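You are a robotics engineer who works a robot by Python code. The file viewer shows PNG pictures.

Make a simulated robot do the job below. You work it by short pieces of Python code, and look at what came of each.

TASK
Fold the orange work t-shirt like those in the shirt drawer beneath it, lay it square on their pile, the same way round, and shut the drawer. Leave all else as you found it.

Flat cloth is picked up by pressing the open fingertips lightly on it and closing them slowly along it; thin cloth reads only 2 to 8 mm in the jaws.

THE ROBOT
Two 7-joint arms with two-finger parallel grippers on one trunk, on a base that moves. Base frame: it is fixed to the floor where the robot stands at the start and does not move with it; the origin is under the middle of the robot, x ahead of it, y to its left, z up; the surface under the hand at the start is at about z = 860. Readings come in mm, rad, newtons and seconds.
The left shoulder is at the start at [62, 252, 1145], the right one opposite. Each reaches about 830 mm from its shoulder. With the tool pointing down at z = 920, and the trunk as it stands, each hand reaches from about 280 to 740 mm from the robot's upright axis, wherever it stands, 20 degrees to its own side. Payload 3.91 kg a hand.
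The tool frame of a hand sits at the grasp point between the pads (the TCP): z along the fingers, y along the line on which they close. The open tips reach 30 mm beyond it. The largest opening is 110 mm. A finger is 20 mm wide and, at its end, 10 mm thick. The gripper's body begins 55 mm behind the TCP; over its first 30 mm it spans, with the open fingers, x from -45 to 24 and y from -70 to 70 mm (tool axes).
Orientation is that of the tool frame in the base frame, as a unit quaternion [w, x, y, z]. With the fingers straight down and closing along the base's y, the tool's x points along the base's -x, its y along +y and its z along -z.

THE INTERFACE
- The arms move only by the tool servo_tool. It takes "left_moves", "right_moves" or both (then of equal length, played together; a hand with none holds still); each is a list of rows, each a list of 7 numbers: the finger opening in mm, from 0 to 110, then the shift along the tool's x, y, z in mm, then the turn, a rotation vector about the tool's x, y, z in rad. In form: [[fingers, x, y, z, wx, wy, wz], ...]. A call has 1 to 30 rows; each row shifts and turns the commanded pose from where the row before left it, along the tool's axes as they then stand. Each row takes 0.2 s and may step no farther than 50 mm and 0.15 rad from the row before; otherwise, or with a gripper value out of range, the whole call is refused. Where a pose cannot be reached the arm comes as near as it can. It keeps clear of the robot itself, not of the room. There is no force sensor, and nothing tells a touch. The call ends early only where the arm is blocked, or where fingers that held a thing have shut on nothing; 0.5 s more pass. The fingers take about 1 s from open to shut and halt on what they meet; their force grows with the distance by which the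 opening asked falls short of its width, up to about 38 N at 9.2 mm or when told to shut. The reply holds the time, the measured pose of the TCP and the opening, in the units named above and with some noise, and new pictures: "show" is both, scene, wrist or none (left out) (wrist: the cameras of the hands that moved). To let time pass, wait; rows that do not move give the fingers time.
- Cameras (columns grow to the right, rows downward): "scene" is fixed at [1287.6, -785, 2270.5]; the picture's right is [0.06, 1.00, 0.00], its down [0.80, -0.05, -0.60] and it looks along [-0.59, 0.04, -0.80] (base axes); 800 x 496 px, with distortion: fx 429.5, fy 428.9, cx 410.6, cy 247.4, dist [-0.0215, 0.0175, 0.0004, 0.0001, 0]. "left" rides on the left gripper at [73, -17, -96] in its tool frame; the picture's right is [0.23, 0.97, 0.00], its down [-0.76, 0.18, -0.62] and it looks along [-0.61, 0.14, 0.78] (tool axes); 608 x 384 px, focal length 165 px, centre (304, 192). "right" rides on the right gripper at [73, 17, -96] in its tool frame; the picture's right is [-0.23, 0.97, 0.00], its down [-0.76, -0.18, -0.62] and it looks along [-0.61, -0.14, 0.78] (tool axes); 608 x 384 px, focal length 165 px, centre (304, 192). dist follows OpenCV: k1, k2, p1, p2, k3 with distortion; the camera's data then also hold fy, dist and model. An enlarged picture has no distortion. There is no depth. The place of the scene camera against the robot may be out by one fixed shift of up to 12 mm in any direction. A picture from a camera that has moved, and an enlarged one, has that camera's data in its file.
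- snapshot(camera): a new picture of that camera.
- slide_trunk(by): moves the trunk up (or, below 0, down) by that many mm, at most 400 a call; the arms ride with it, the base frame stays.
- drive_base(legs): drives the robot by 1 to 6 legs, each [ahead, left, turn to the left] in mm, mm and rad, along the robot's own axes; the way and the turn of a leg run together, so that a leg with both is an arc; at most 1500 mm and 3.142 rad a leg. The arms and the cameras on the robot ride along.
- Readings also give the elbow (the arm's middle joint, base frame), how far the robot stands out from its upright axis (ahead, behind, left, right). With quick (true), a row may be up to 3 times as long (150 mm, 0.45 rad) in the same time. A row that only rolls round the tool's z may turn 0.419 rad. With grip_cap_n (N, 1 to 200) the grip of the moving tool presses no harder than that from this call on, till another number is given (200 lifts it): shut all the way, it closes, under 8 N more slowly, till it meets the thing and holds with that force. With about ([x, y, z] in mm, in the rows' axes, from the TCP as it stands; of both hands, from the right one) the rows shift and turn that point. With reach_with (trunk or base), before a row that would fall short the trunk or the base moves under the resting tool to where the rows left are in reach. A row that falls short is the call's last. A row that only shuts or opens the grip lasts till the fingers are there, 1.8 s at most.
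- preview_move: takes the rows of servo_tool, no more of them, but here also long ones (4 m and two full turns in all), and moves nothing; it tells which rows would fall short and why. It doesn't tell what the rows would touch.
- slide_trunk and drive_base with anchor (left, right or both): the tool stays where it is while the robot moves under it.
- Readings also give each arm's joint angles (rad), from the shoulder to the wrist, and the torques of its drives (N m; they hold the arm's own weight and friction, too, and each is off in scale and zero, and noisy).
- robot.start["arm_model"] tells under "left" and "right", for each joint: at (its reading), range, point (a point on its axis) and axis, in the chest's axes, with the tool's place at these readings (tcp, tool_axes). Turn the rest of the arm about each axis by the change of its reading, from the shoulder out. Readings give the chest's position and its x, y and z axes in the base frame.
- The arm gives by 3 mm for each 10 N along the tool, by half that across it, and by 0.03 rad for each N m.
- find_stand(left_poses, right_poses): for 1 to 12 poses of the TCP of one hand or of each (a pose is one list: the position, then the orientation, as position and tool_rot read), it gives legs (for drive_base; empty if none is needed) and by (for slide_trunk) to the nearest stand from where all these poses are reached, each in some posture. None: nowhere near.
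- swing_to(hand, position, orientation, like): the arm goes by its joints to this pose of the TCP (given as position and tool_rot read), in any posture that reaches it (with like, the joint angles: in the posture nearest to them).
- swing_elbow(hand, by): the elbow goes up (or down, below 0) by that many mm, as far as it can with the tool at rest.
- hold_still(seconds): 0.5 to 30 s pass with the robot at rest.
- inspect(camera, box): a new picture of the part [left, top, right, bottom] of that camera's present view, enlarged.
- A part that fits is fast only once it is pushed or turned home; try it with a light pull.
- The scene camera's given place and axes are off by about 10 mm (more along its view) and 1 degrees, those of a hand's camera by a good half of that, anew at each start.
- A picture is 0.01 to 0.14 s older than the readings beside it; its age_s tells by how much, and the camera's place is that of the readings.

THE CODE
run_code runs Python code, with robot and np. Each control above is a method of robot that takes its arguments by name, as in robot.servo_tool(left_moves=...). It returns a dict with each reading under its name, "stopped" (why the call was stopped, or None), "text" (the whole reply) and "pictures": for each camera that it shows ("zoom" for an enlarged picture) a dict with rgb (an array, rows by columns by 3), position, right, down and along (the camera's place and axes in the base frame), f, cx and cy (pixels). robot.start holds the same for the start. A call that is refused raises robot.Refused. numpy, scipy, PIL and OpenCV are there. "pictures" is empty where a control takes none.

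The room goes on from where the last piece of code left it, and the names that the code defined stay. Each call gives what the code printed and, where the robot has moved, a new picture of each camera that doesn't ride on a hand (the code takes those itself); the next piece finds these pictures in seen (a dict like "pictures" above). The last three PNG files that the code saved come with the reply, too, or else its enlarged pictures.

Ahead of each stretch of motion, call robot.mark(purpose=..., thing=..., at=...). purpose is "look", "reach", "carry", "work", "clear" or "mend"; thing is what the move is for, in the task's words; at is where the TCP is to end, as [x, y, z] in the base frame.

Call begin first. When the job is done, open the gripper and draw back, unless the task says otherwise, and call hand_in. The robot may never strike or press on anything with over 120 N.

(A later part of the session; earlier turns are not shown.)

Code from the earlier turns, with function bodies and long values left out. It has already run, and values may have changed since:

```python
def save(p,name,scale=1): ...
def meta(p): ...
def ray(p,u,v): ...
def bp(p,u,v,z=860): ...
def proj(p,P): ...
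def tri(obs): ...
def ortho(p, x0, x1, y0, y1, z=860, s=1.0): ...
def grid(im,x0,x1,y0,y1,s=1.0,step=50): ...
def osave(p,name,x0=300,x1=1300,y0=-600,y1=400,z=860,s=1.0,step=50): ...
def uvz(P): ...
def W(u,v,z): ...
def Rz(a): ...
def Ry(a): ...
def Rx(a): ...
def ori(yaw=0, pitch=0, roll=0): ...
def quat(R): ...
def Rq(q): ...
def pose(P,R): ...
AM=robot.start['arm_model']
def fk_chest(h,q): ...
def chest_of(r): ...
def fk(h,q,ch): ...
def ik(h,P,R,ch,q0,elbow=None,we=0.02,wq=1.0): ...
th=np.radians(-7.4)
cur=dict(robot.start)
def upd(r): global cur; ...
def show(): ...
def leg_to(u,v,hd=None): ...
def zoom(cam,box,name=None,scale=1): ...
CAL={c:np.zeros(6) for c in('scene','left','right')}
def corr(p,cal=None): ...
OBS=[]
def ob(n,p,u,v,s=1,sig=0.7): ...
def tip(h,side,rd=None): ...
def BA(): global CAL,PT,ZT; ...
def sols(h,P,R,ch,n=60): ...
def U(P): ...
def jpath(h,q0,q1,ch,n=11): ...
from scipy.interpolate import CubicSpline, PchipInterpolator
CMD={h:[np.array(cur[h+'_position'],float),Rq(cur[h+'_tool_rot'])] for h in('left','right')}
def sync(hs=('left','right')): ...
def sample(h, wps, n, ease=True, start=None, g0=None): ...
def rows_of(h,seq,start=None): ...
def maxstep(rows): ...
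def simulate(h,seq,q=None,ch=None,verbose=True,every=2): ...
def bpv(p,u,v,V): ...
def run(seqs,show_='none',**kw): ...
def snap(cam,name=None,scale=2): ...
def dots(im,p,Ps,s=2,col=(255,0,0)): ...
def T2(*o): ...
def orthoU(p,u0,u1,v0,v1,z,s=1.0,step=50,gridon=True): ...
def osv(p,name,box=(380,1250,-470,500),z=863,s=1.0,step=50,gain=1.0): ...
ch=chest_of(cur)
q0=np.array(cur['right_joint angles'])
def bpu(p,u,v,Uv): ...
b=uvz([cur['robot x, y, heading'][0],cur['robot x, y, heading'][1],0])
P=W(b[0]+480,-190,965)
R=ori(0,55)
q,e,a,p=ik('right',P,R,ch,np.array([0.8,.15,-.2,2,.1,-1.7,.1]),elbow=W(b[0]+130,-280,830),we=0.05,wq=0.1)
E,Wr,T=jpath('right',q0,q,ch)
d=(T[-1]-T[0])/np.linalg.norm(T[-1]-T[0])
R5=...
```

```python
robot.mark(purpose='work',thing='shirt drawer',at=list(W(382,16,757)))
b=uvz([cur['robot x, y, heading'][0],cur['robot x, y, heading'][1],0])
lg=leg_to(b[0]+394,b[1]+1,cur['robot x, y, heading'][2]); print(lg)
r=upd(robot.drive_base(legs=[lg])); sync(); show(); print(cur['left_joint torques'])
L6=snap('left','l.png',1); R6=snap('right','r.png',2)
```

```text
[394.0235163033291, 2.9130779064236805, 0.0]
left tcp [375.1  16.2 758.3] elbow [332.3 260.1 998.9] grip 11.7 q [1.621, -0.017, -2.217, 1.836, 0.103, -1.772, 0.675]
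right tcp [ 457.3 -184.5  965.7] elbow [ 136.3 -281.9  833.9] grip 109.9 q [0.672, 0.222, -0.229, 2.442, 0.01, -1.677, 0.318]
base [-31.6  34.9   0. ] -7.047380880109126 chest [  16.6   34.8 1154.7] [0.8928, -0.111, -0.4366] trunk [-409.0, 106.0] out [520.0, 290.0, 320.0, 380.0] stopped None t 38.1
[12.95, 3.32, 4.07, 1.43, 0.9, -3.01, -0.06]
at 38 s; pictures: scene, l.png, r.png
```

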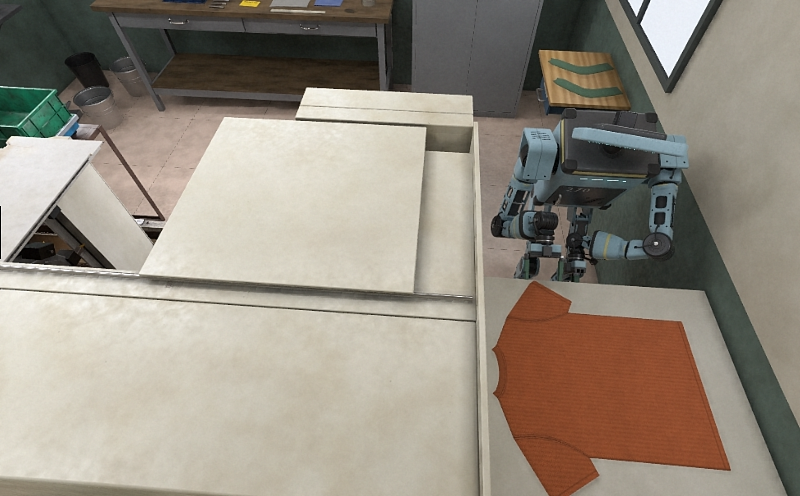

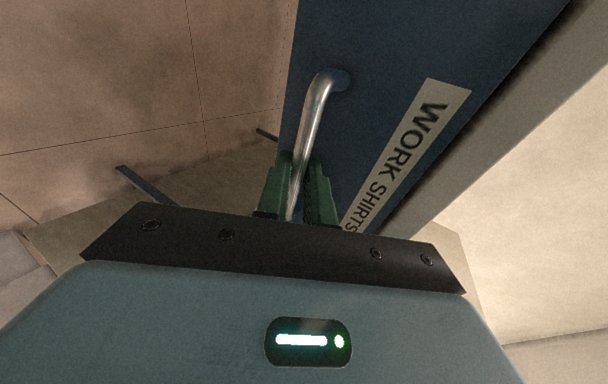

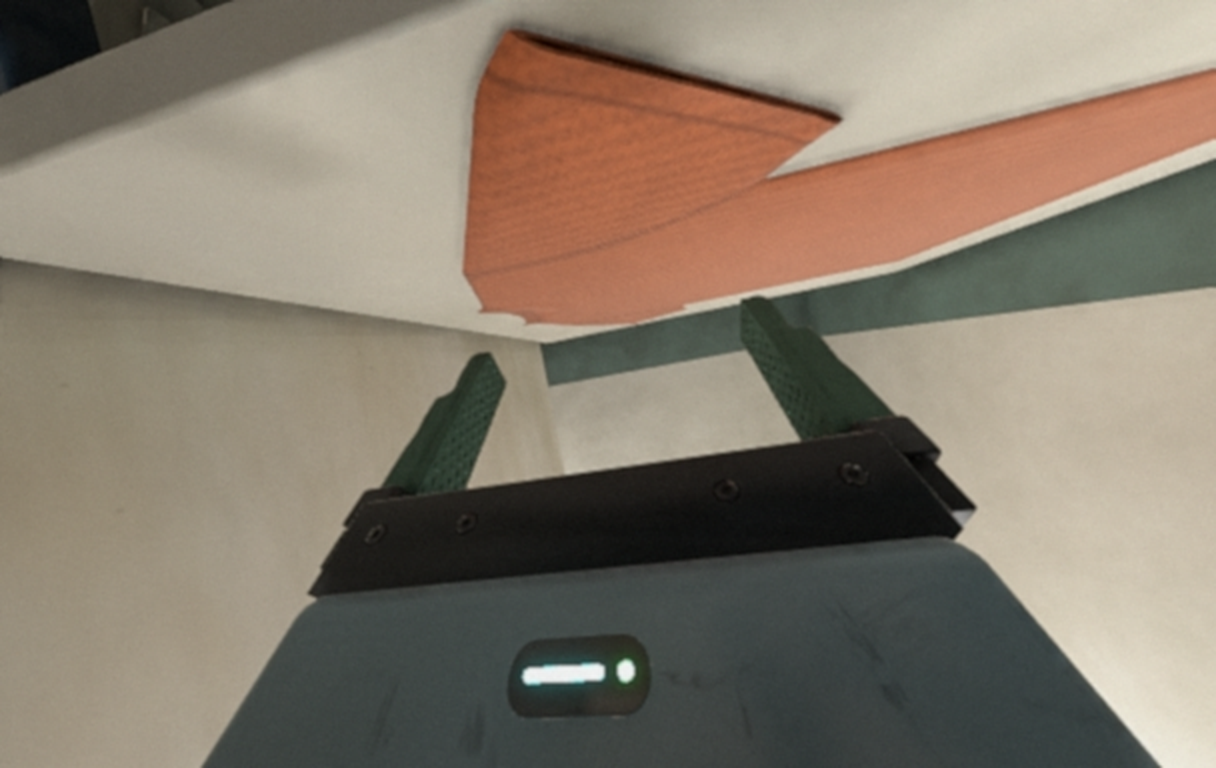

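```python
robot.mark(purpose='clear',thing='shirt drawer handle',at=list(W(335,16,885)))
P0,R0_=CMD['left']
seq=[(P0,R0_,32)]+sample('left',[(P0-R0_[:,2]*46,R0_,42)],3,g0=32)
r=run({'left':seq}); show()
r=upd(robot.slide_trunk(by=106,anchor='right')); sync(); show()
```

```text
left tcp [335.   17.4 780.9] elbow [330.  254.5 994. ] grip 41.6 q [1.602, -0.033, -2.201, 1.963, 0.101, -1.923, 0.67]
right tcp [ 457.5 -183.4  965.9] elbow [ 136.3 -281.9  833.9] grip 109.9 q [0.672, 0.222, -0.229, 2.442, 0.01, -1.677, 0.318]
base [-31.6  34.9   0. ] -7.047380880109126 chest [  17.2   36.2 1154.6] [0.8926, -0.1114, -0.4369] trunk [-409.0, 106.0] out [520.0, 290.0, 320.0, 380.0] stopped None t 39.5
left tcp [335.1  17.7 885.1] elbow [ 195.   323.7 1012. ] grip 41.6 q [0.857, 0.192, -1.707, 1.838, -0.339, -1.679, 0.105]
right tcp [ 457.5 -183.2  964.1] elbow [  44.9 -291.7  941.8] grip 109.9 q [0.239, 0.255, -0.276, 2.08, -0.038, -1.218, 0.386]
base [-31.6  34.9   0. ] -7.047380880109126 chest [ -44.4   36.  1262.8] [0.9853, -0.123, -0.1187] trunk [-514.0, 0.0] out [520.0, 280.0, 340.0, 390.0] stopped None t 41.8
at 42 s; pictures: scene
```

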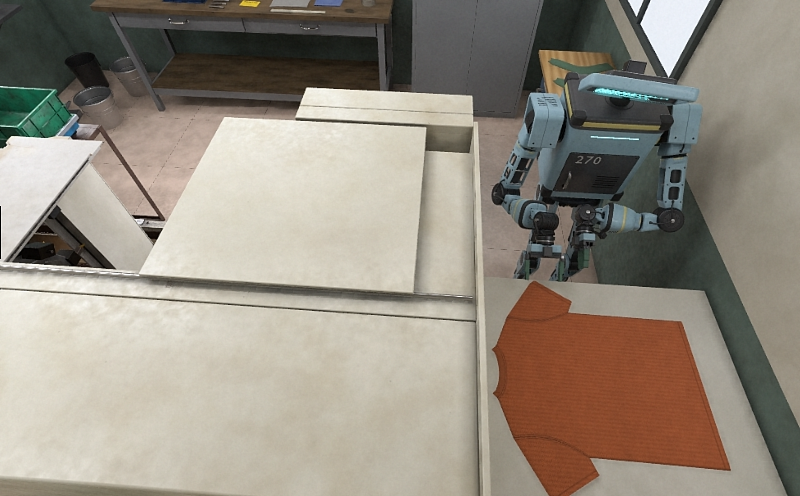

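```python
def base_uv():
    x=cur['robot x, y, heading']; return uvz([x[0],x[1],0])[:2]
def chest_at(u,v,hd=None,ref=None):
    ref=ref or cur; c,C=chest_of(ref); x=ref['robot x, y, heading']; hd=th if hd is None else hd
    Rr=Rz(np.degrees(hd-x[2])); return W(u,v,0)+Rr@(c-np.array([x[0],x[1],0])), Rr@C
TOP=dict(cur)
ZT=861.0
def tipP(u,v,dz,R):
    # TCP so that the middle of the fingertips is at (u,v) and their lowest edge dz above the table
    P=W(u,v,0)-R[:,2]*30; P[2]=ZT+dz+30*abs(R[2,2])+7*abs(R[2,0]); return P
B=200
RL=ori(0,12); RR=ori(0,12)
seqL=sample('left',[(W(335,130,935),ori(-50,38),44),(tipP(578-(B+31.6),322,60,RL),RL,44)],14)
seqR=sample('right',[(tipP(458,-168,60,RR),RR,44)],14)
print(maxstep(rows_of('left',seqL)),maxstep(rows_of('right',seqR)))
oL=simulate('left',seqL); oR=simulate('right',seqR)
print(robot.preview_move(left_moves=rows_of('left',seqL),right_moves=rows_of('right',seqR))['text'])
q=oR[-1][0]
for bb in np.linspace(-31,B,6):
    q,e,a,p=ik('right',seqR[-1][0],RR,chest_at(bb,35),q); print(bb,q.round(2),uvz(p[3]),round(e,1))
chB=chest_at(B,35)
def arc(u0,u1,v,h,p0,p1,n=14,dz0=0,dz1=12):
    out=[]
    for t in np.linspace(0,1,n+1)[1:]:
        a=np.pi*t; R=ori(0,p0+(p1-p0)*t); out.append((tipP((u0+u1)/2-(u1-u0)/2*np.cos(a),v,dz0+(dz1-dz0)*t+h*np.sin(a),R),R,0))
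    return out
print('R');o=simulate('right',arc(458,872,-168,150,12,20),q=q,ch=chB)
print('L');o=simulate('left',arc(578,752,322,65,12,12),q=oL[-1][0],ch=chB)
```

```text
(28.2, 0.154) (1.8, 0.065)
1 [334.8  40.8 900.3] elb [ 188.6  344.6 1010.5] [ 0.83  0.26 -1.6   1.94 -0.26 -1.71  0.17] 0.0 0.0
3 [334.7  75.2 918.3] elb [ 177.   374.9 1009.5] [ 0.79  0.35 -1.45  2.08 -0.13 -1.74  0.25] 0.0 0.0
5 [334.9 120.2 933.1] elb [ 157.6  414.  1011.1] [ 0.72  0.47 -1.25  2.2   0.06 -1.73  0.37] 0.0 0.0
7 [335.6 172.9 941.5] elb [ 137.7  444.3 1014.5] [ 0.66  0.56 -1.04  2.26  0.25 -1.78  0.5 ] 0.0 0.0
9 [337.  228.8 947.7] elb [ 117.3  473.7 1022.3] [ 0.59  0.65 -0.83  2.27  0.46 -1.81  0.63] 0.0 0.0
11 [338.7 280.8 951. ] elb [  97.3  499.6 1033. ] [ 0.53  0.74 -0.63  2.23  0.65 -1.81  0.72] 0.0 0.0
13 [340.2 322.  951.8] elb [  81.6  517.6 1042.7] [ 0.47  0.8  -0.49  2.18  0.79 -1.79  0.77] 0.0 0.0
1 [ 456.9 -181.6  962.8] elb [  57.1 -289.2  944.4] [ 0.28  0.25 -0.28  2.07  0.   -1.32  0.37] 0.0 0.0
3 [ 456.1 -179.5  961.1] elb [  74.2 -285.   948.3] [ 0.33  0.24 -0.28  2.05  0.05 -1.45  0.36] 0.0 0.0
5 [ 455.1 -176.9  959. ] elb [  94.4 -278.9  954. ] [ 0.4   0.22 -0.28  2.01  0.09 -1.59  0.34] 0.0 0.0
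7 [ 454.1 -174.3  956.9] elb [ 115.  -271.7  961.3] [ 0.46  0.19 -0.27  1.95  0.14 -1.73  0.33] 0.0 0.0
9 [ 453.2 -171.8  954.8] elb [ 133.5 -264.4  969.3] [ 0.53  0.17 -0.27  1.88  0.18 -1.84  0.33] 0.0 0.0
11 [ 452.4 -169.6  953.1] elb [ 148.5 -258.1  976.9] [ 0.58  0.15 -0.27  1.81  0.2  -1.93  0.32] 0.0 0.0
13 [ 451.8 -168.   951.8] elb [ 161.9 -268.4  987.3] [ 0.63  0.19 -0.32  1.76  0.29 -1.98  0.38] 0.0 0.0
every row is in reach
-31.0 [ 0.63  0.19 -0.32  1.75  0.29 -1.98  0.38] [ 161.6 -268.1  987.6] 0.0
15.200000000000003 [ 0.59  0.36 -0.47  1.94  0.48 -1.98  0.6 ] [ 188.5 -322.2  990.9] 0.0
61.400000000000006 [ 0.54  0.48 -0.54  2.11  0.57 -1.98  0.76] [ 214.1 -357.1  995. ] 0.0
107.60000000000002 [ 0.48  0.58 -0.6   2.27  0.62 -1.98  0.89] [ 239.3 -383.5  999.7] 0.0
153.8 [ 0.42  0.66 -0.65  2.42  0.63 -1.98  1.  ] [ 264.5 -404.5 1004.9] 0.0
200.0 [ 0.42  0.73 -0.76  2.48  0.64 -1.95  1.12] [ 306.  -421.6 1016.4] 16.7
R
1 [ 471.7 -168.   958.6] elb [ 320.2 -429.1 1029.4] [ 0.49  0.76 -0.79  2.48  0.68 -1.92  1.15] 7.8 0.01
3 [ 528.5 -168.  1012.5] elb [ 376.  -425.4 1062.5] [ 0.74  0.74 -0.77  2.41  0.88 -1.98  1.17] 0.0 0.0
5 [ 611.  -168.  1043.2] elb [ 420.1 -404.4 1085.4] [ 0.92  0.66 -0.76  2.15  0.92 -1.96  1.02] 0.0 0.0
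7 [ 702.5 -168.  1044.8] elb [ 455.3 -375.4 1104. ] [ 1.06  0.56 -0.8   1.8   0.86 -1.84  0.83] 0.0 0.0
9 [ 784.9 -168.  1017.6] elb [ 482.6 -337.8 1116.5] [ 1.15  0.44 -0.85  1.41  0.79 -1.65  0.65] 0.0 0.0
11 [ 841.8 -168.   967. ] elb [ 500.2 -295.4 1121.7] [ 1.19  0.31 -0.89  1.03  0.74 -1.42  0.5 ] 0.0 0.0
13 [ 861.7 -168.   903.6] elb [ 504.2 -261.2 1114.9] [ 1.18  0.21 -0.91  0.74  0.71 -1.21  0.41] 0.0 0.0
L
1 [580.4 322.  921.7] elb [ 309.7  513.6 1036.2] [ 0.44  0.79 -0.52  2.11  0.74 -1.71  0.74] 0.0 0.0
3 [604.5 322.  946. ] elb [ 334.3  505.8 1041. ] [ 0.54  0.76 -0.52  2.06  0.78 -1.77  0.71] 0.0 0.0
5 [639.4 322.  960.3] elb [ 362.7  492.3 1046.4] [ 0.65  0.71 -0.53  1.95  0.79 -1.8   0.66] 0.0 0.0
7 [678.1 322.  962. ] elb [ 388.9  476.  1052.2] [ 0.74  0.65 -0.56  1.79  0.77 -1.78  0.6 ] 0.0 0.0
9 [713.  322.  951.2] elb [ 409.1  459.3 1056.4] [ 0.81  0.59 -0.6   1.63  0.74 -1.72  0.53] 0.0 0.0
11 [737.1 322.  930.3] elb [ 420.9  445.  1056.9] [ 0.85  0.54 -0.62  1.49  0.71 -1.65  0.47] 0.0 0.0
13 [745.8 322.  903.8] elb [ 422.2  436.6 1052.1] [ 0.84  0.52 -0.64  1.4   0.69 -1.57  0.44] 0.0 0.0
at 42 s; pictures: scene
```

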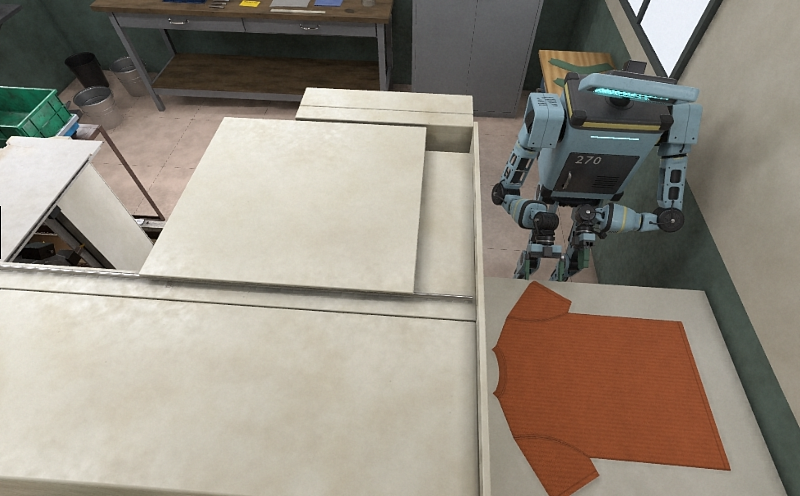

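```python
def swivel(h,P,R,ch,q,dz):
    # follow the self-motion till the elbow has changed height by dz (or can go no farther)
    z0=fk(h,q,ch)[2][3][2]; lo,hi=np.array(AM[h]['range']).T; sg=np.sign(dz)
    for i in range(400):
        p,r,pts,ax=fk(h,q,ch)
        if sg*(pts[3][2]-z0)>=abs(dz): break
        J=np.vstack([np.cross(ax,p-pts).T,300*ax.T]); n=np.linalg.svd(J)[2][-1]
        dzn=sum(n[j]*np.cross(ax[j],pts[3]-pts[j])[2] for j in range(3))
        if abs(dzn)<6: break
        q2=q+0.015*n*np.sign(dzn)*sg
        if (q2<lo+0.03).any() or (q2>hi-0.03).any(): break
        q=ik(h,P,R,ch,q2)[0]
    return q
ch=chest_of(cur); qL=np.array(cur['left_joint angles'])
B=170
RL=ori(0,28)
seqL=sample('left',[(W(360,130,925),ori(-50,48),44),(tipP(578-(B+31.6),322,42,RL),RL,44)],14)
for dz in(-40,-60,-75,-90):
    q=swivel('left',*CMD['left'],ch,qL,dz); print(dz,q.round(2),uvz(fk('left',q,ch)[2][3]))
    o=simulate('left',seqL,q=q,every=4)
```

```text
-40 [ 0.63  0.2  -1.47  1.84 -0.52 -1.58 -0.12] [138.  324.5 971.5]
3 [352.1  77.7 913.3] elb [120.9 367.2 970.9] [ 0.56  0.32 -1.24  2.03 -0.37 -1.58  0.06] 0.0 0.0
7 [363.3 176.1 928.4] elb [ 83.1 422.6 974.7] [ 0.42  0.48 -0.87  2.2  -0.07 -1.58  0.32] 0.0 0.0
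11 [364.3 282.  932.5] elb [ 45.2 465.9 986.6] [ 0.28  0.6  -0.46  2.24  0.29 -1.6   0.53] 0.0 0.0
13 [362.3 322.  932.8] elb [ 30.7 479.4 992.4] [ 0.23  0.64 -0.3   2.21  0.43 -1.6   0.58] 0.0 0.0
-60 [ 0.48  0.17 -1.32  1.84 -0.63 -1.49 -0.25] [ 98.3 316.5 951.5]
3 [352.1  77.7 913.3] elb [ 81.2 348.4 949.7] [ 0.41  0.26 -1.09  2.03 -0.46 -1.52 -0.09] 0.0 0.0
7 [363.3 176.1 928.4] elb [ 47.9 385.8 949.5] [ 0.28  0.36 -0.71  2.2  -0.16 -1.56  0.13] 0.0 0.0
11 [364.3 282.  932.5] elb [ 23.4 407.2 952.2] [ 0.19  0.39 -0.28  2.24  0.18 -1.66  0.29] 0.0 0.0
13 [362.3 322.  932.8] elb [ 17.5 413.2 953.7] [ 0.16  0.4  -0.13  2.21  0.3  -1.7   0.33] 0.0 0.0
-75 [ 0.33  0.12 -1.16  1.84 -0.73 -1.38 -0.38] [ 54.6 300.5 936.4]
3 [352.1  77.7 913.3] elb [ 38.5 320.4 934.2] [ 0.26  0.17 -0.93  2.03 -0.54 -1.43 -0.26] 0.0 0.0
7 [363.3 176.1 928.4] elb [ 13.5 337.8 932.4] [ 0.16  0.2  -0.56  2.2  -0.24 -1.52 -0.08] 0.0 0.0
11 [364.3 282.  932.5] elb [  9.8 341.9 932.6] [ 0.14  0.18 -0.14  2.24  0.06 -1.69  0.05] 0.0 0.0
13 [362.3 322.  932.8] elb [ 14.6 344.8 933.7] [ 0.15  0.17  0.01  2.21  0.16 -1.75  0.09] 0.0 0.0
-90 [ 0.15  0.02 -0.98  1.84 -0.84 -1.23 -0.55] [ -0.  269.9 927.8]
3 [352.1  77.7 913.3] elb [-12.4 274.5 926.9] [ 0.09  0.02 -0.76  2.03 -0.63 -1.3  -0.46] 0.0 0.0
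7 [363.3 176.1 928.4] elb [-21.1 270.5 926.8] [ 0.05 -0.02 -0.4   2.2  -0.33 -1.44 -0.33] 0.0 0.0
11 [364.3 282.  932.5] elb [  4.7 264.5 928.6] [ 0.12 -0.07  0.    2.24 -0.08 -1.68 -0.21] 0.0 0.0
13 [362.3 322.  932.8] elb [ 21.4 268.8 930.2] [ 0.17 -0.07  0.15  2.21  0.   -1.77 -0.17] 0.0 0.0
at 42 s; pictures: none, as the robot has not moved
```

```python
B=140
RL=ori(0,24); RR=ori(0,22)
seqL=sample('left',[(W(375,130,925),ori(-50,46),44),(tipP(578-(B+31.6),322,35,RL),RL,44)],14)
seqR=sample('right',[(tipP(458,-168,32,RR),RR,44)],14)
q=swivel('left',*CMD['left'],ch,qL,-79)
oL=simulate('left',seqL,q=q,every=7); oR=simulate('right',seqR,every=7)
q=oR[-1][0]
for bb in np.linspace(-31,B,4):
    q,e,a,p=ik('right',seqR[-1][0],RR,chest_at(bb,35),q); print(bb,q.round(2),uvz(p[3]),round(e,1))
chB=chest_at(B,35)
def foldpath(u0,u1,v0,v1,h,pit,n=16,dz0=0,dz1=12,k=1.35):
    # rounded triangle; pit = lean at start, top, end
    out=[]
    for t in np.arange(1,n+1)/n:
        s=0.55*t+0.45*(0.5-0.5*np.cos(np.pi*t))
        hh=h*(1-abs(2*s-1)**(k+0.45))
        R=ori(0,float(PchipInterpolator([0,.5,1],pit)(s)))
        out.append((tipP(u0+(u1-u0)*s,v0+(v1-v0)*s,dz0+(dz1-dz0)*s+hh,R),R,0))
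    return out
sR=foldpath(458,872,-168,-168,165,(22,45,38)); sL=foldpath(578,752,322,322,68,(24,28,22))
print('R');o=simulate('right',sR,q=q,ch=chB)
print('L');o=simulate('left',sL,q=oL[-1][0],ch=chB)
```

```text
6 [378.7 148.9 925.3] elb [ 22.6 310.3 930.6] [ 0.19  0.12 -0.58  2.12 -0.29 -1.48 -0.23] 0.0 0.0
13 [394.2 322.  926.3] elb [ 55.  311.5 937.1] [ 0.27  0.06  0.06  2.07  0.08 -1.8  -0.03] 0.0 0.0
6 [ 452.1 -175.6  943.8] elb [  81.  -279.7  949.4] [ 0.35  0.22 -0.29  2.    0.07 -1.52  0.35] 0.0 0.0
13 [ 446.8 -168.   923.4] elb [ 116.8 -263.6  960.8] [ 0.47  0.17 -0.29  1.85  0.16 -1.77  0.33] 0.0 0.0
-31.0 [ 0.47  0.17 -0.29  1.85  0.15 -1.77  0.33] [ 116.5 -263.1  961. ] 0.0
26.0 [ 0.33  0.2  -0.3   2.06  0.14 -1.83  0.36] [ 129.1 -272.2  945.4] 0.0
83.0 [ 0.18  0.22 -0.31  2.25  0.11 -1.87  0.39] [ 139.1 -281.2  936.4] 0.0
140.0 [ 0.03  0.26 -0.33  2.42  0.07 -1.88  0.43] [ 145.3 -291.2  934.8] 0.0
R
1 [ 479.3 -168.   939.2] elb [ 163.8 -291.1  935.3] [ 0.08  0.26 -0.32  2.39  0.05 -1.81  0.42] 0.0 0.0
3 [ 524.7 -168.   992.4] elb [ 215.3 -284.7  940.7] [ 0.24  0.24 -0.31  2.38  0.05 -1.83  0.4 ] 0.0 0.0
5 [ 580.7 -168.  1037. ] elb [ 268.7 -277.8  955.5] [ 0.41  0.21 -0.3   2.29  0.06 -1.8   0.37] 0.0 0.0
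7 [ 643.8 -168.  1058.2] elb [ 314.  -269.9  976.2] [ 0.56  0.19 -0.29  2.1   0.08 -1.72  0.34] 0.0 0.0
9 [ 708.  -168.  1040.1] elb [ 342.4 -261.5  993.4] [ 0.66  0.16 -0.29  1.83  0.09 -1.56  0.32] 0.0 0.0
11 [ 767.1 -168.   997.7] elb [ 366.  -250.4 1010.6] [ 0.75  0.13 -0.3   1.51  0.09 -1.35  0.29] 0.0 0.0
13 [ 816.8 -168.   946.7] elb [ 395.1 -234.3 1037.5] [ 0.87  0.08 -0.31  1.13  0.1  -1.14  0.26] 0.0 0.0
15 [ 853.5 -168.   900.9] elb [ 433.1 -211.1 1088.2] [ 1.06  0.01 -0.31  0.62  0.12 -0.89  0.21] 0.0 0.0
L
1 [580.1 322.  911.7] elb [227.3 310.8 936.8] [ 0.27  0.06  0.06  2.01  0.08 -1.72 -0.03] 0.0 0.0
3 [599.9 322.  934.8] elb [251.2 311.5 943.8] [ 0.35  0.07  0.06  1.99  0.08 -1.75 -0.03] 0.0 0.0
5 [624.1 322.  954.7] elb [277.9 311.9 953.8] [ 0.43  0.07  0.05  1.93  0.08 -1.77 -0.03] 0.0 0.0
7 [650.9 322.  964.8] elb [302.5 311.9 965.5] [ 0.51  0.07  0.05  1.84  0.07 -1.75 -0.03] 0.0 0.0
9 [678.2 322.  958.5] elb [321.8 311.4 976.5] [ 0.58  0.07  0.04  1.72  0.07 -1.7  -0.03] 0.0 0.0
11 [703.6 322.  942.1] elb [339.3 310.6 987.9] [ 0.64  0.07  0.03  1.56  0.06 -1.64 -0.03] 0.0 0.0
13 [725.  322.  921.8] elb [355.3 309.8 999.9] [ 0.7   0.06  0.02  1.4   0.06 -1.57 -0.03] 0.0 0.0
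15 [740.8 322.  903.4] elb [ 368.9  309.1 1011.3] [ 0.76  0.06  0.02  1.25  0.05 -1.51 -0.04] 0.0 0.0
at 42 s; pictures: none, as the robot has not moved
```

```python
robot.mark(purpose='reach',thing='t-shirt near sleeve and hem corner',at=list(tipP(578,322,0,RL)))
r=upd(robot.swing_elbow(hand='left',by=-79)); sync(); show()
seqL=sample('left',[(W(375,130,925),ori(-50,46),44),(tipP(578-(B+31.6),322,35,RL),RL,44)],15)
seqR=sample('right',[(tipP(458,-168,32,RR),RR,44)],15)
oL=simulate('left',seqL,every=5); mx=max(uvz(o[3][3])[1] for o in oL); print(mx,maxstep(rows_of('left',seqL)))
if mx<350:
    r=run({'left':seqL,'right':seqR}); show()
```

```text
left tcp [335.5  16.7 886.1] elbow [ 63.2 303.7 938. ] grip 41.6 q [0.356, 0.127, -1.189, 1.843, -0.705, -1.408, -0.372]
right tcp [ 457.9 -183.4  965.6] elbow [  45.7 -291.4  941.9] grip 109.9 q [0.243, 0.255, -0.276, 2.086, -0.038, -1.222, 0.386]
base [-31.6  34.9   0. ] -7.047380880109126 chest [ -43.4   36.2 1262.4] [0.9849, -0.1229, -0.1216] trunk [-514.0, 0.0] out [520.0, 280.0, 330.0, 390.0] stopped None t 43.4
4 [365.4  91.4 919.4] elb [ 50.4 324.6 936.5] [ 0.29  0.18 -0.88  2.05 -0.44 -1.47 -0.23] 0.0 0.0
9 [387.9 213.  925.9] elb [ 37.7 335.1 935.1] [ 0.23  0.18 -0.41  2.14 -0.09 -1.61 -0.04] 0.0 0.0
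14 [394.2 322.  926.3] elb [ 53.9 341.5 939.6] [ 0.27  0.16 -0.01  2.07  0.16 -1.79  0.08] 0.0 0.0
341.5 (26.2, 0.138)
left tcp [393.1 322.5 925.9] elbow [ 51.4 342.5 938.8] grip 44.6 q [0.265, 0.162, -0.002, 2.075, 0.164, -1.787, 0.079]
right tcp [ 447.3 -168.4  923.6] elbow [ 117.8 -262.8  959.9] grip 43.9 q [0.471, 0.169, -0.284, 1.855, 0.152, -1.772, 0.326]
base [-31.6  34.9   0. ] -7.047380880109126 chest [ -43.7   36.1 1262.4] [0.985, -0.1229, -0.1215] trunk [-514.0, 0.0] out [500.0, 280.0, 360.0, 360.0] stopped None t 47.5
at 48 s; pictures: scene
```

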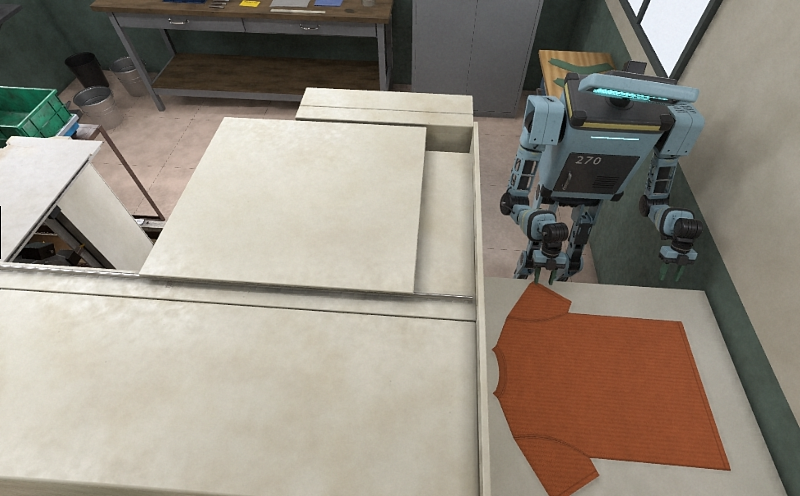

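```python
lg=leg_to(140,35); print(lg)
r=upd(robot.drive_base(legs=[lg],anchor='right')); sync(); show()
L7=snap('left','l.png'); R7=snap('right','r.png')
```

```text
[171.56086309110535, -0.4538772501796929, -0.0061543646475804015]
left tcp [566.7 317.3 926.2] elbow [226.  340.8 939.1] grip 44.6 q [0.265, 0.162, -0.002, 2.075, 0.164, -1.787, 0.079]
right tcp [ 445.2 -170.6  923.1] elbow [ 142.6 -291.1  934. ] grip 43.9 q [0.026, 0.255, -0.323, 2.421, 0.068, -1.883, 0.422]
base [145.2  34.9   0. ] -7.849521793292279 chest [ 127.1   35.4 1262.4] [0.9837, -0.133, -0.1212] trunk [-514.0, 0.0] out [450.0, 280.0, 360.0, 390.0] stopped None t 51.6
at 52 s; pictures: scene, l.png, r.png
```

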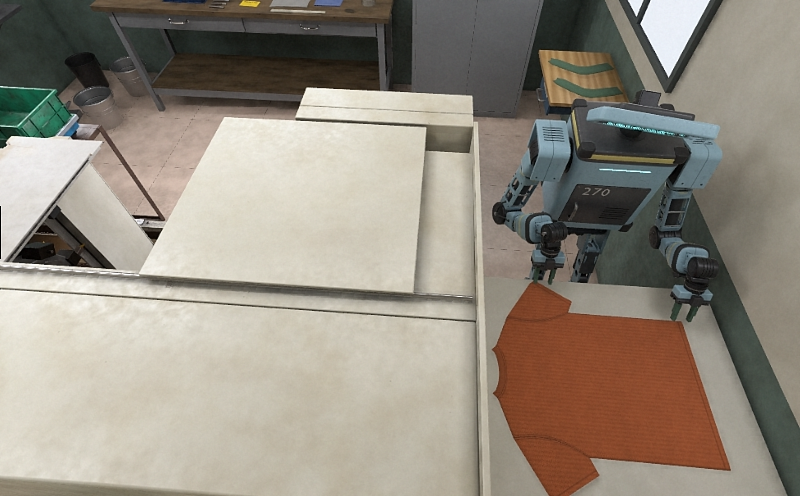

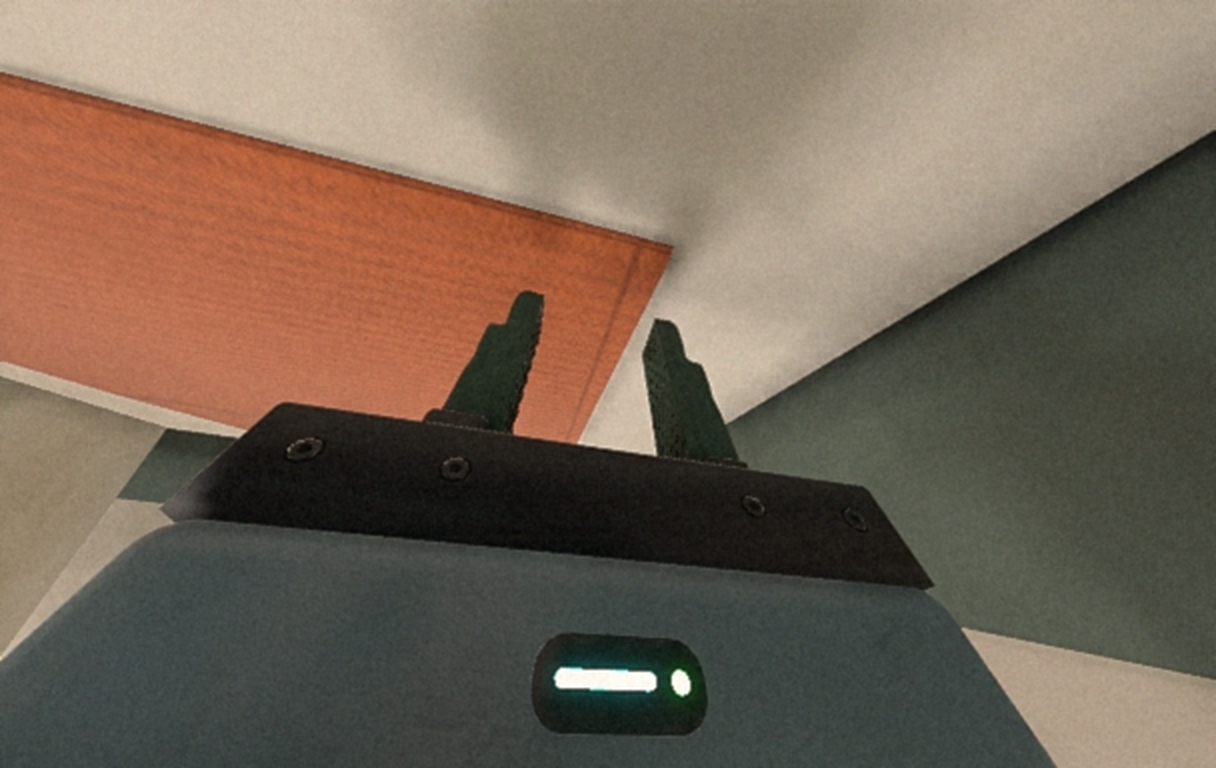

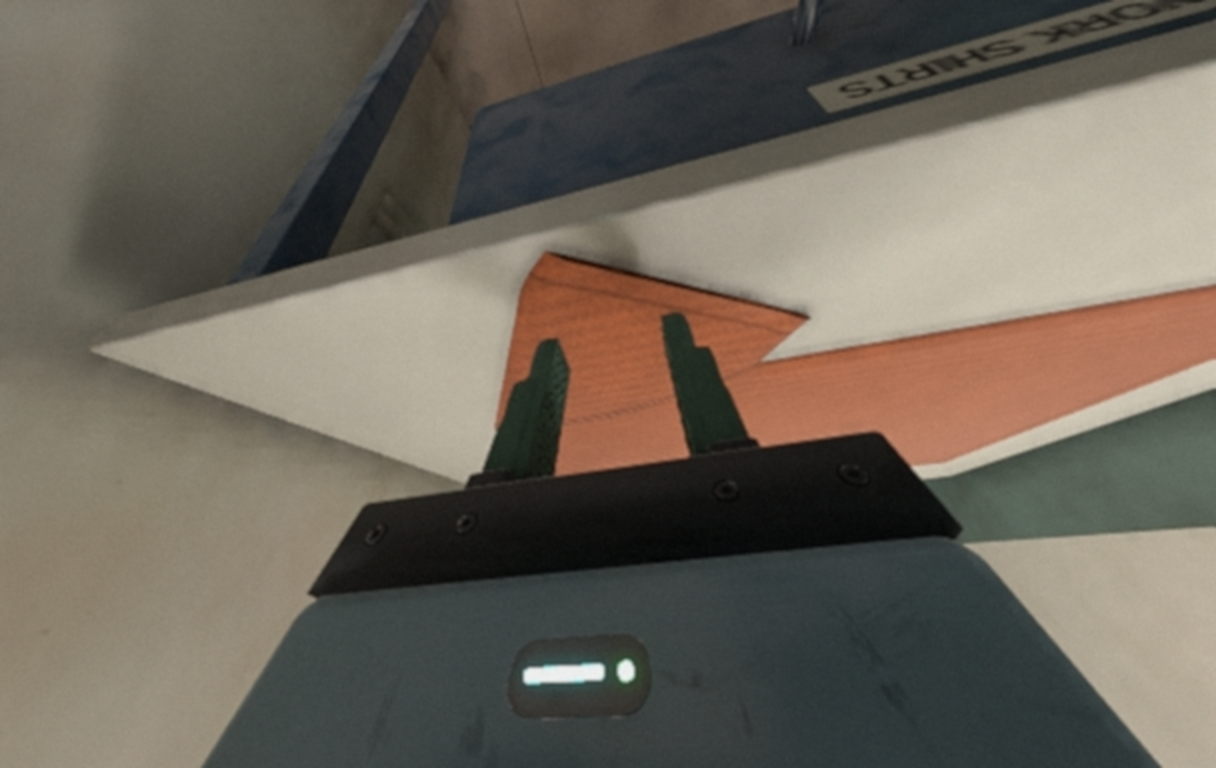

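```python
for z in(860,864,868):
    print(z,'L hem',uvz(bp(corr(L7),673/2,247/2,z)),'R slT',uvz(bp(corr(R7),548/2,252/2,z)),'slB',uvz(bp(corr(R7),809/2,317/2,z)),'pit',uvz(bp(corr(R7),761/2,361/2,z)),'corner',uvz(bp(corr(R7),90/2,349/2,z)))
for n,p,u,v in[('hemN',L7,673,247),('slT',R7,548,252),('slB',R7,809,317),('pitN',R7,761,361),('slT',R6,512,30),('slB',R6,843,120),('pitN',R6,765,180),('shN',R6,464,273)]: ob(n,p,u,v,2,1.0)
BA()
zoom('left',[220,90,400,204],'a.png',2); zoom('right',[220,100,420,226],'b.png',2)
```

```text
860 L hem [560.3 343.8 860. ] R slT [ 424.7 -193.6  860. ] slB [512.8 -60.  860. ] pit [556.1 -80.9 860. ] corner [ 413.6 -451.2  860. ]
864 L hem [557.1 342.6 864. ] R slT [ 421.8 -192.4  864. ] slB [507.1 -63.  864. ] pit [549.  -83.2 864. ] corner [ 411.  -441.8  864. ]
868 L hem [553.9 341.3 868. ] R slT [ 418.8 -191.2  868. ] slB [501.4 -66.  868. ] pit [541.9 -85.6 868. ] corner [ 408.4 -432.4  868. ]
cost 28.269863518396274 n 148 ZT 855.9745492490345
scene [ 1.021  0.119 -0.221] [ 2.222 -2.198  0.478]
left [-0.633  0.087  0.359] [ 2.466 -0.178  3.399]
right [ 0.026 -1.418  0.036] [ 2.395 -3.869 -9.151]
dBL [427.2 269.6 702.6] [[2.7, -0.3], [-0.6, 0.1], [-2.1, -0.2]]
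dBR [ 424.9 -236.   705. ] [[0.1, -0.0], [-0.1, 0.0]]
fA [ 205.5 -292.4    0. ] [[0.1, 0.1], [-0.1, -0.2]]
fB [207.9 309.5   0. ] [[-0.0, -0.1], [-0.3, -0.0], [0.3, 0.2]]
hbL [424.6  76.6 752.6] [[0.2, -1.3], [0.1, 1.1]]
hbR [424.4 -42.9 751. ] [[0.2, -0.5], [-1.2, 0.3], [1.1, 0.1]]
hcL [386.7  75.6 751.8] [[0.5, 0.7], [0.5, -1.4], [-1.0, 1.0]]
hcR [387.5 -41.3 752.7] [[0.1, -0.5], [0.1, 0.6]]
hemN [561.6 340.3 858.4] [[-0.1, 0.1], [-0.4, -0.3], [0.5, -0.5], [0.7, 0.6], [0.7, 0.3], [-1.5, 0.3]]
neckN [ 721.9 -363.8  858.4] [[-0.4, 0.2], [0.8, 0.2]]
pitN [554.4 -75.2 859. ] [[-0.9, -0.2], [-2.2, 0.2], [-3.6, 0.2], [-0.2, 0.5], [2.2, -0.2], [2.5, -0.4]]
shN [ 588.7 -302.9  857.9] [[-0.1, -0.0], [-0.3, -0.3], [-0.9, -1.2], [2.9, 1.7]]
slB [509.1 -55.4 860.2] [[-0.1, 0.0], [-0.9, 1.5], [-1.7, 0.3], [-4.0, 1.1], [-0.2, 0.3], [2.3, -0.7], [1.2, -0.6]]
slT [ 421.6 -186.5  859.7] [[0.2, -0.9], [1.0, 0.7], [-1.6, -0.3], [-2.8, -0.7], [-2.8, -1.2], [0.6, -0.6], [1.7, -1.4], [0.4, 2.4]]
tabNL [417.1 473.1 856.1] [[-0.2, -0.1], [-0.3, 0.2], [0.4, -0.2]]
fix [ 2.187 -0.376]
fix [ 0.057 -1.803]
fix [ 3.566 -4.721]
fix [ 0.892 -4.592]
at 52 s; pictures: a.png, b.png
```

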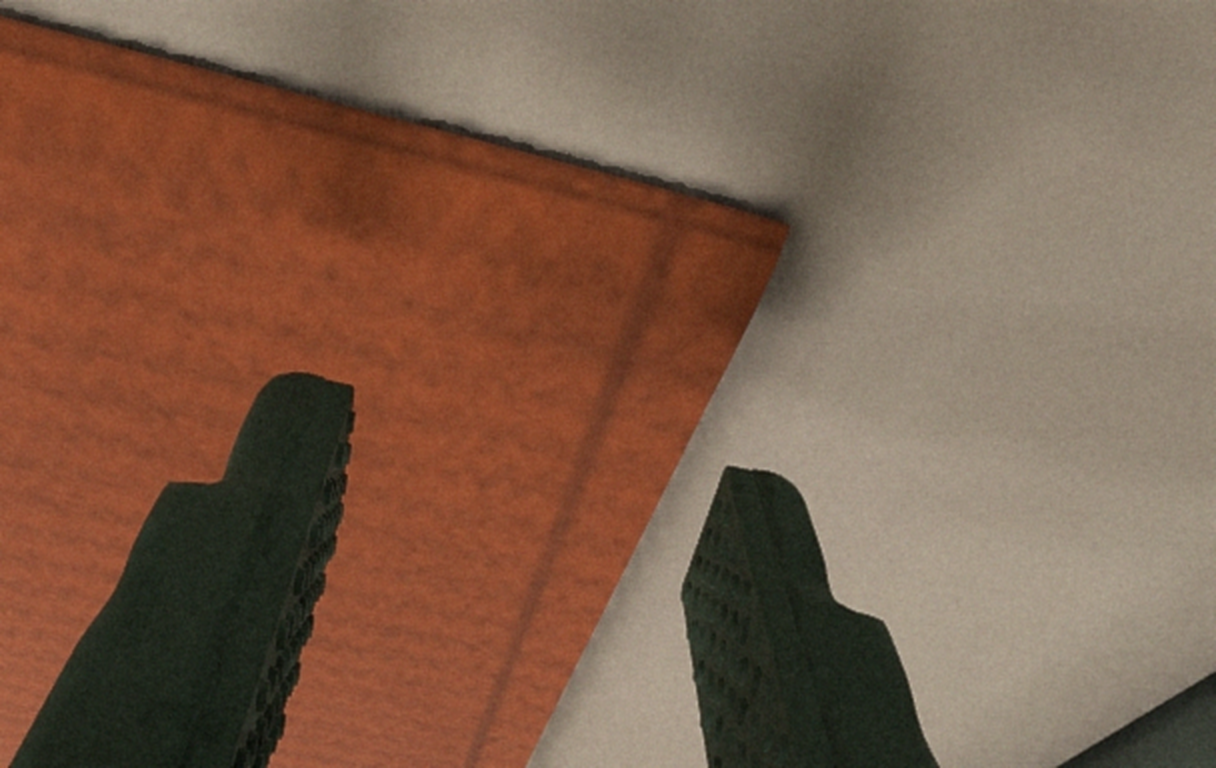

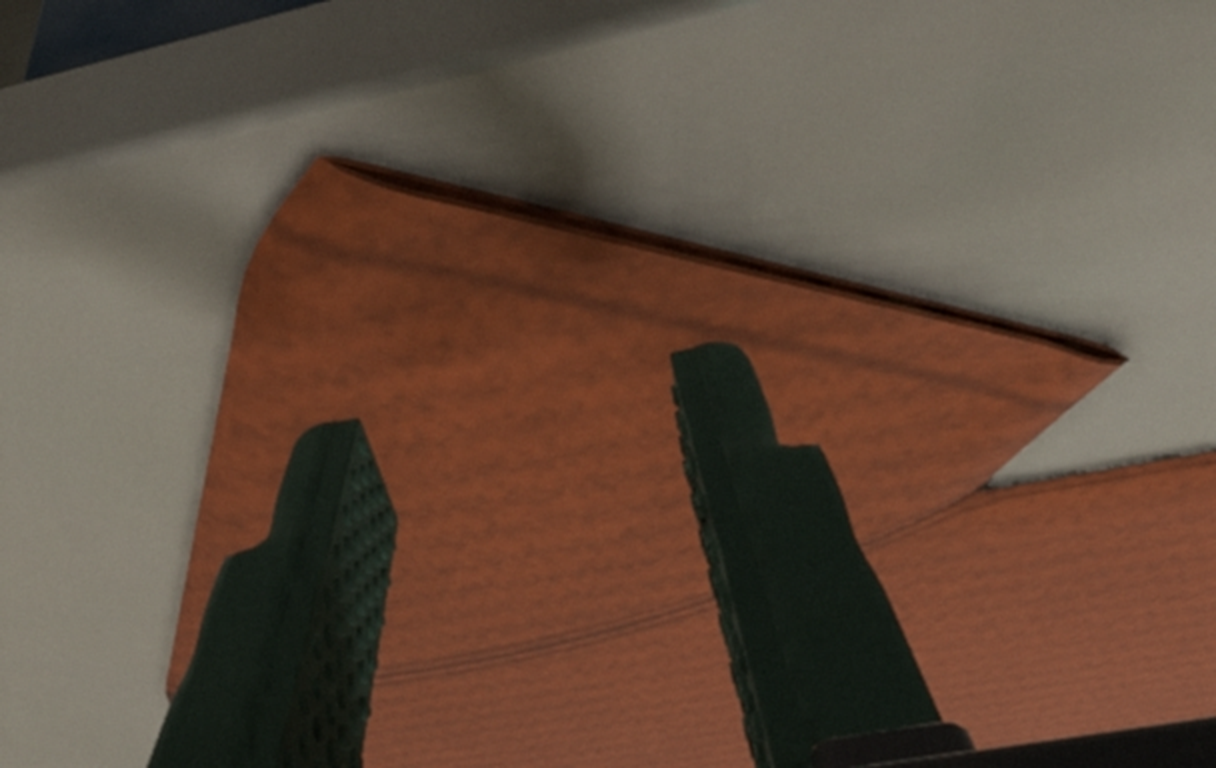

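```python
def dev(h):
    d=np.array(cur[h+'_position'])-CMD[h][0]; return uvz(d)
def tipz(h):
    R=Rq(cur[h+'_tool_rot']); return round(cur[h+'_position'][2]-30*abs(R[2,2])-7*abs(R[2,0]),1)
def ext(h):
    pass
tq0={h:np.array(cur[h+'_joint torques']) for h in('left','right')}
def force(h,tq=None):
    q=np.array(cur[h+'_joint angles']); p,r,pts,ax=fk(h,q,chest_of(cur))
    J=np.cross(ax,p-pts)/1000; d=np.array(cur[h+'_joint torques'])-(tq0[h] if tq is None else tq)
    return uvz(-np.linalg.lstsq(J,d,rcond=None)[0])
GL=(582,308); GR=(458,-171)
seqL=sample('left',[(tipP(*GL,8,RL),RL,44)],2,ease=False)+[(tipP(*GL,2,RL),RL,44),(tipP(*GL,-3,RL),RL,44)]
seqR=sample('right',[(tipP(*GR,8,RR),RR,44)],2,ease=False)+[(tipP(*GR,2,RR),RR,44),(tipP(*GR,-3,RR),RR,44)]
r=run({'left':seqL,'right':seqR}); show()
for h in('left','right'): print(h,dev(h),tipz(h),force(h),cur[h+'_joint torques'],tq0[h])
zoom('left',[220,100,400,214],'a.png',2); zoom('right',[220,110,420,236],'b.png',2)
```

```text
left tcp [570.3 308.2 891. ] elbow [212.8 333.2 935.9] grip 44.6 q [0.223, 0.143, -0.035, 1.995, 0.122, -1.665, 0.093]
right tcp [ 446.3 -170.8  892.2] elbow [ 125.  -295.4  936.2] grip 43.9 q [-0.031, 0.269, -0.335, 2.347, 0.037, -1.747, 0.426]
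base [145.3  34.9   0. ] -7.849521793292279 chest [ 124.4   35.4 1263. ] [0.9844, -0.1331, -0.1154] trunk [-514.0, 0.0] out [450.0, 280.0, 350.0, 400.0] stopped None t 52.6
left [0.5 0.2 7.8] 860.8 [ 2.7  0.7 15.4] [2.37, 0.81, 1.52, 1.44, 0.03, -1.06, 0.05] [ 9.98  1.51  2.73  6.95 -0.15  0.51 -0.11]
right [-0.4  0.2  8.8] 861.8 [10.9  0.7 19.8] [-2.51, 2.27, 0.39, -1.56, 0.97, -1.06, 0.09] [ 8.69  1.55  2.23  4.98 -0.14  0.34 -0.16]
at 54 s; pictures: scene, a.png, b.png
```

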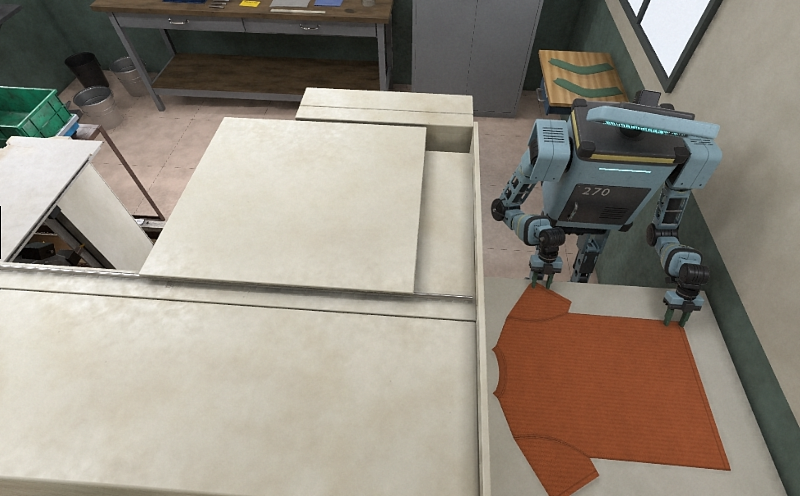

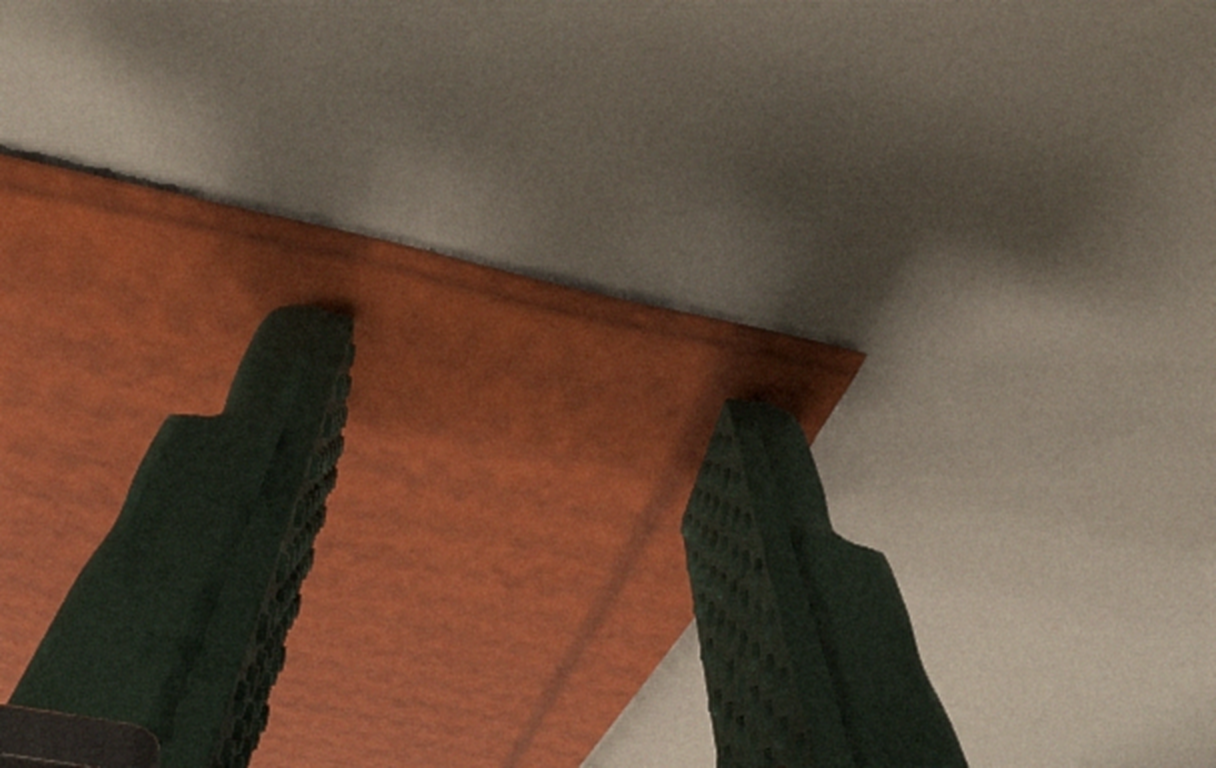

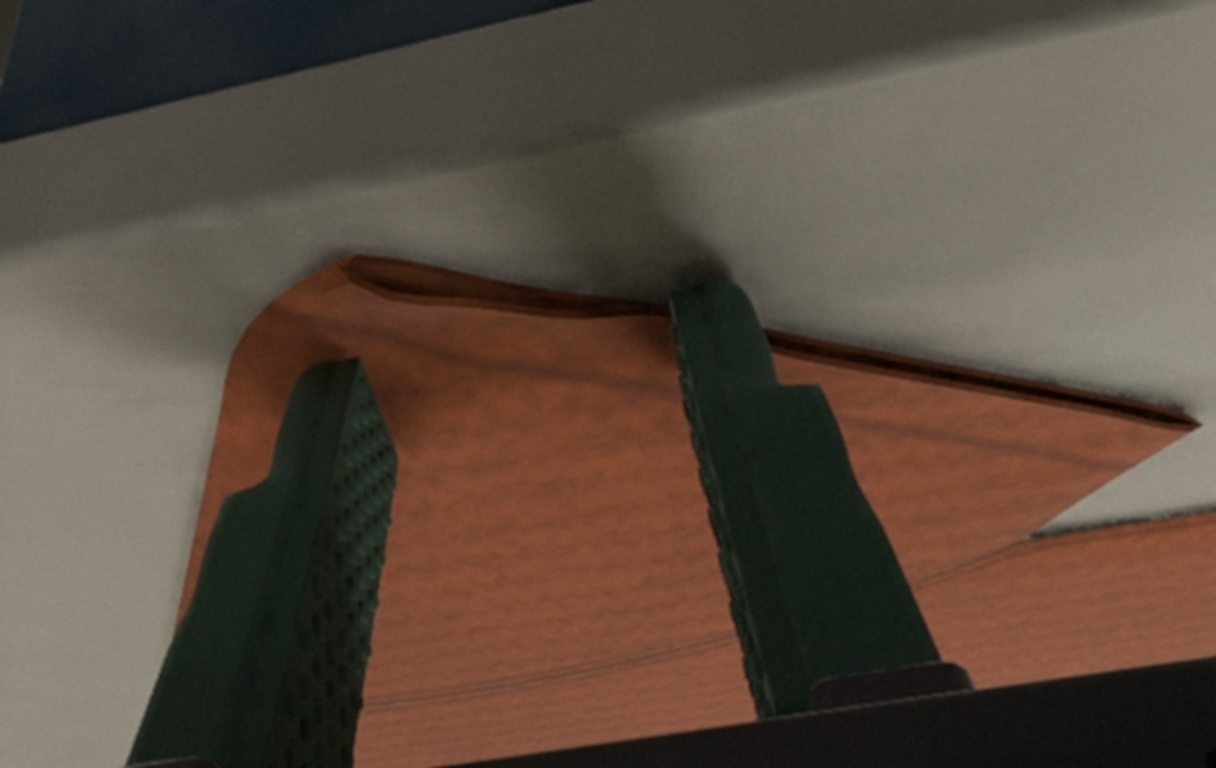

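```python
def BAfix():
    global ZT
    BA(); ZT=861.0
OBS=[o for o in OBS if o[1] is not R6 and o[1] is not R7 and o[1] is not L7]
import io,contextlib
with contextlib.redirect_stdout(io.StringIO()): BAfix()
print(CAL,ZT)
def closing(G,R,g0,shift,dz=-2,n=8):
    # shift: (du,dv) of the middle while the fingers shut
    out=[(tipP(G[0],G[1],dz,R),R,g0)]
    for i in range(1,n+1):
        f=i/n; out.append((tipP(G[0]+shift[0]*f,G[1]+shift[1]*f,dz,R),R,g0*(1-f)))
    return out+[out[-1]]
robot.mark(purpose='work',thing='t-shirt near side',at=list(tipP(748,288,12,RL)))
r=run({'left':closing(GL,RL,44,(0,-20)),'right':closing(GR,RR,44,(0,0),dz=-1.5)}); show()
for h in('left','right'): print(h,dev(h),tipz(h),force(h))
zoom('left',[220,100,400,214],'a.png',2); zoom('right',[220,110,420,236],'b.png',2)
```

```text
{'scene': array([ 0.016,  0.003, -0.008,  3.308, -3.827,  2.147]), 'left': array([-0.013,  0.002,  0.003,  4.326,  2.169, -0.078]), 'right': array([-0.001, -0.012, -0.001, -3.673, -1.468, -8.411])} 861.0
left tcp [570.4 287.9 890.9] elbow [215.3 323.3 933.9] grip 3.5 q [0.232, 0.115, -0.077, 2.004, 0.08, -1.681, 0.12]
right tcp [ 447.6 -171.3  892.9] elbow [ 126.1 -295.3  936.1] grip 3.0 q [-0.028, 0.269, -0.326, 2.353, 0.052, -1.756, 0.422]
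base [145.3  34.9   0. ] -7.849521793292279 chest [ 126.9   35.5 1262.3] [0.9837, -0.1331, -0.1208] trunk [-514.0, 0.0] out [450.0, 280.0, 340.0, 400.0] stopped None t 56.5
left [ 0.6 -0.1  1.6] 860.7 [-0.   3.5  3.5]
right [ 0.8 -0.3  3. ] 862.5 [7.1 0.2 4.1]
at 57 s; pictures: scene, a.png, b.png
```

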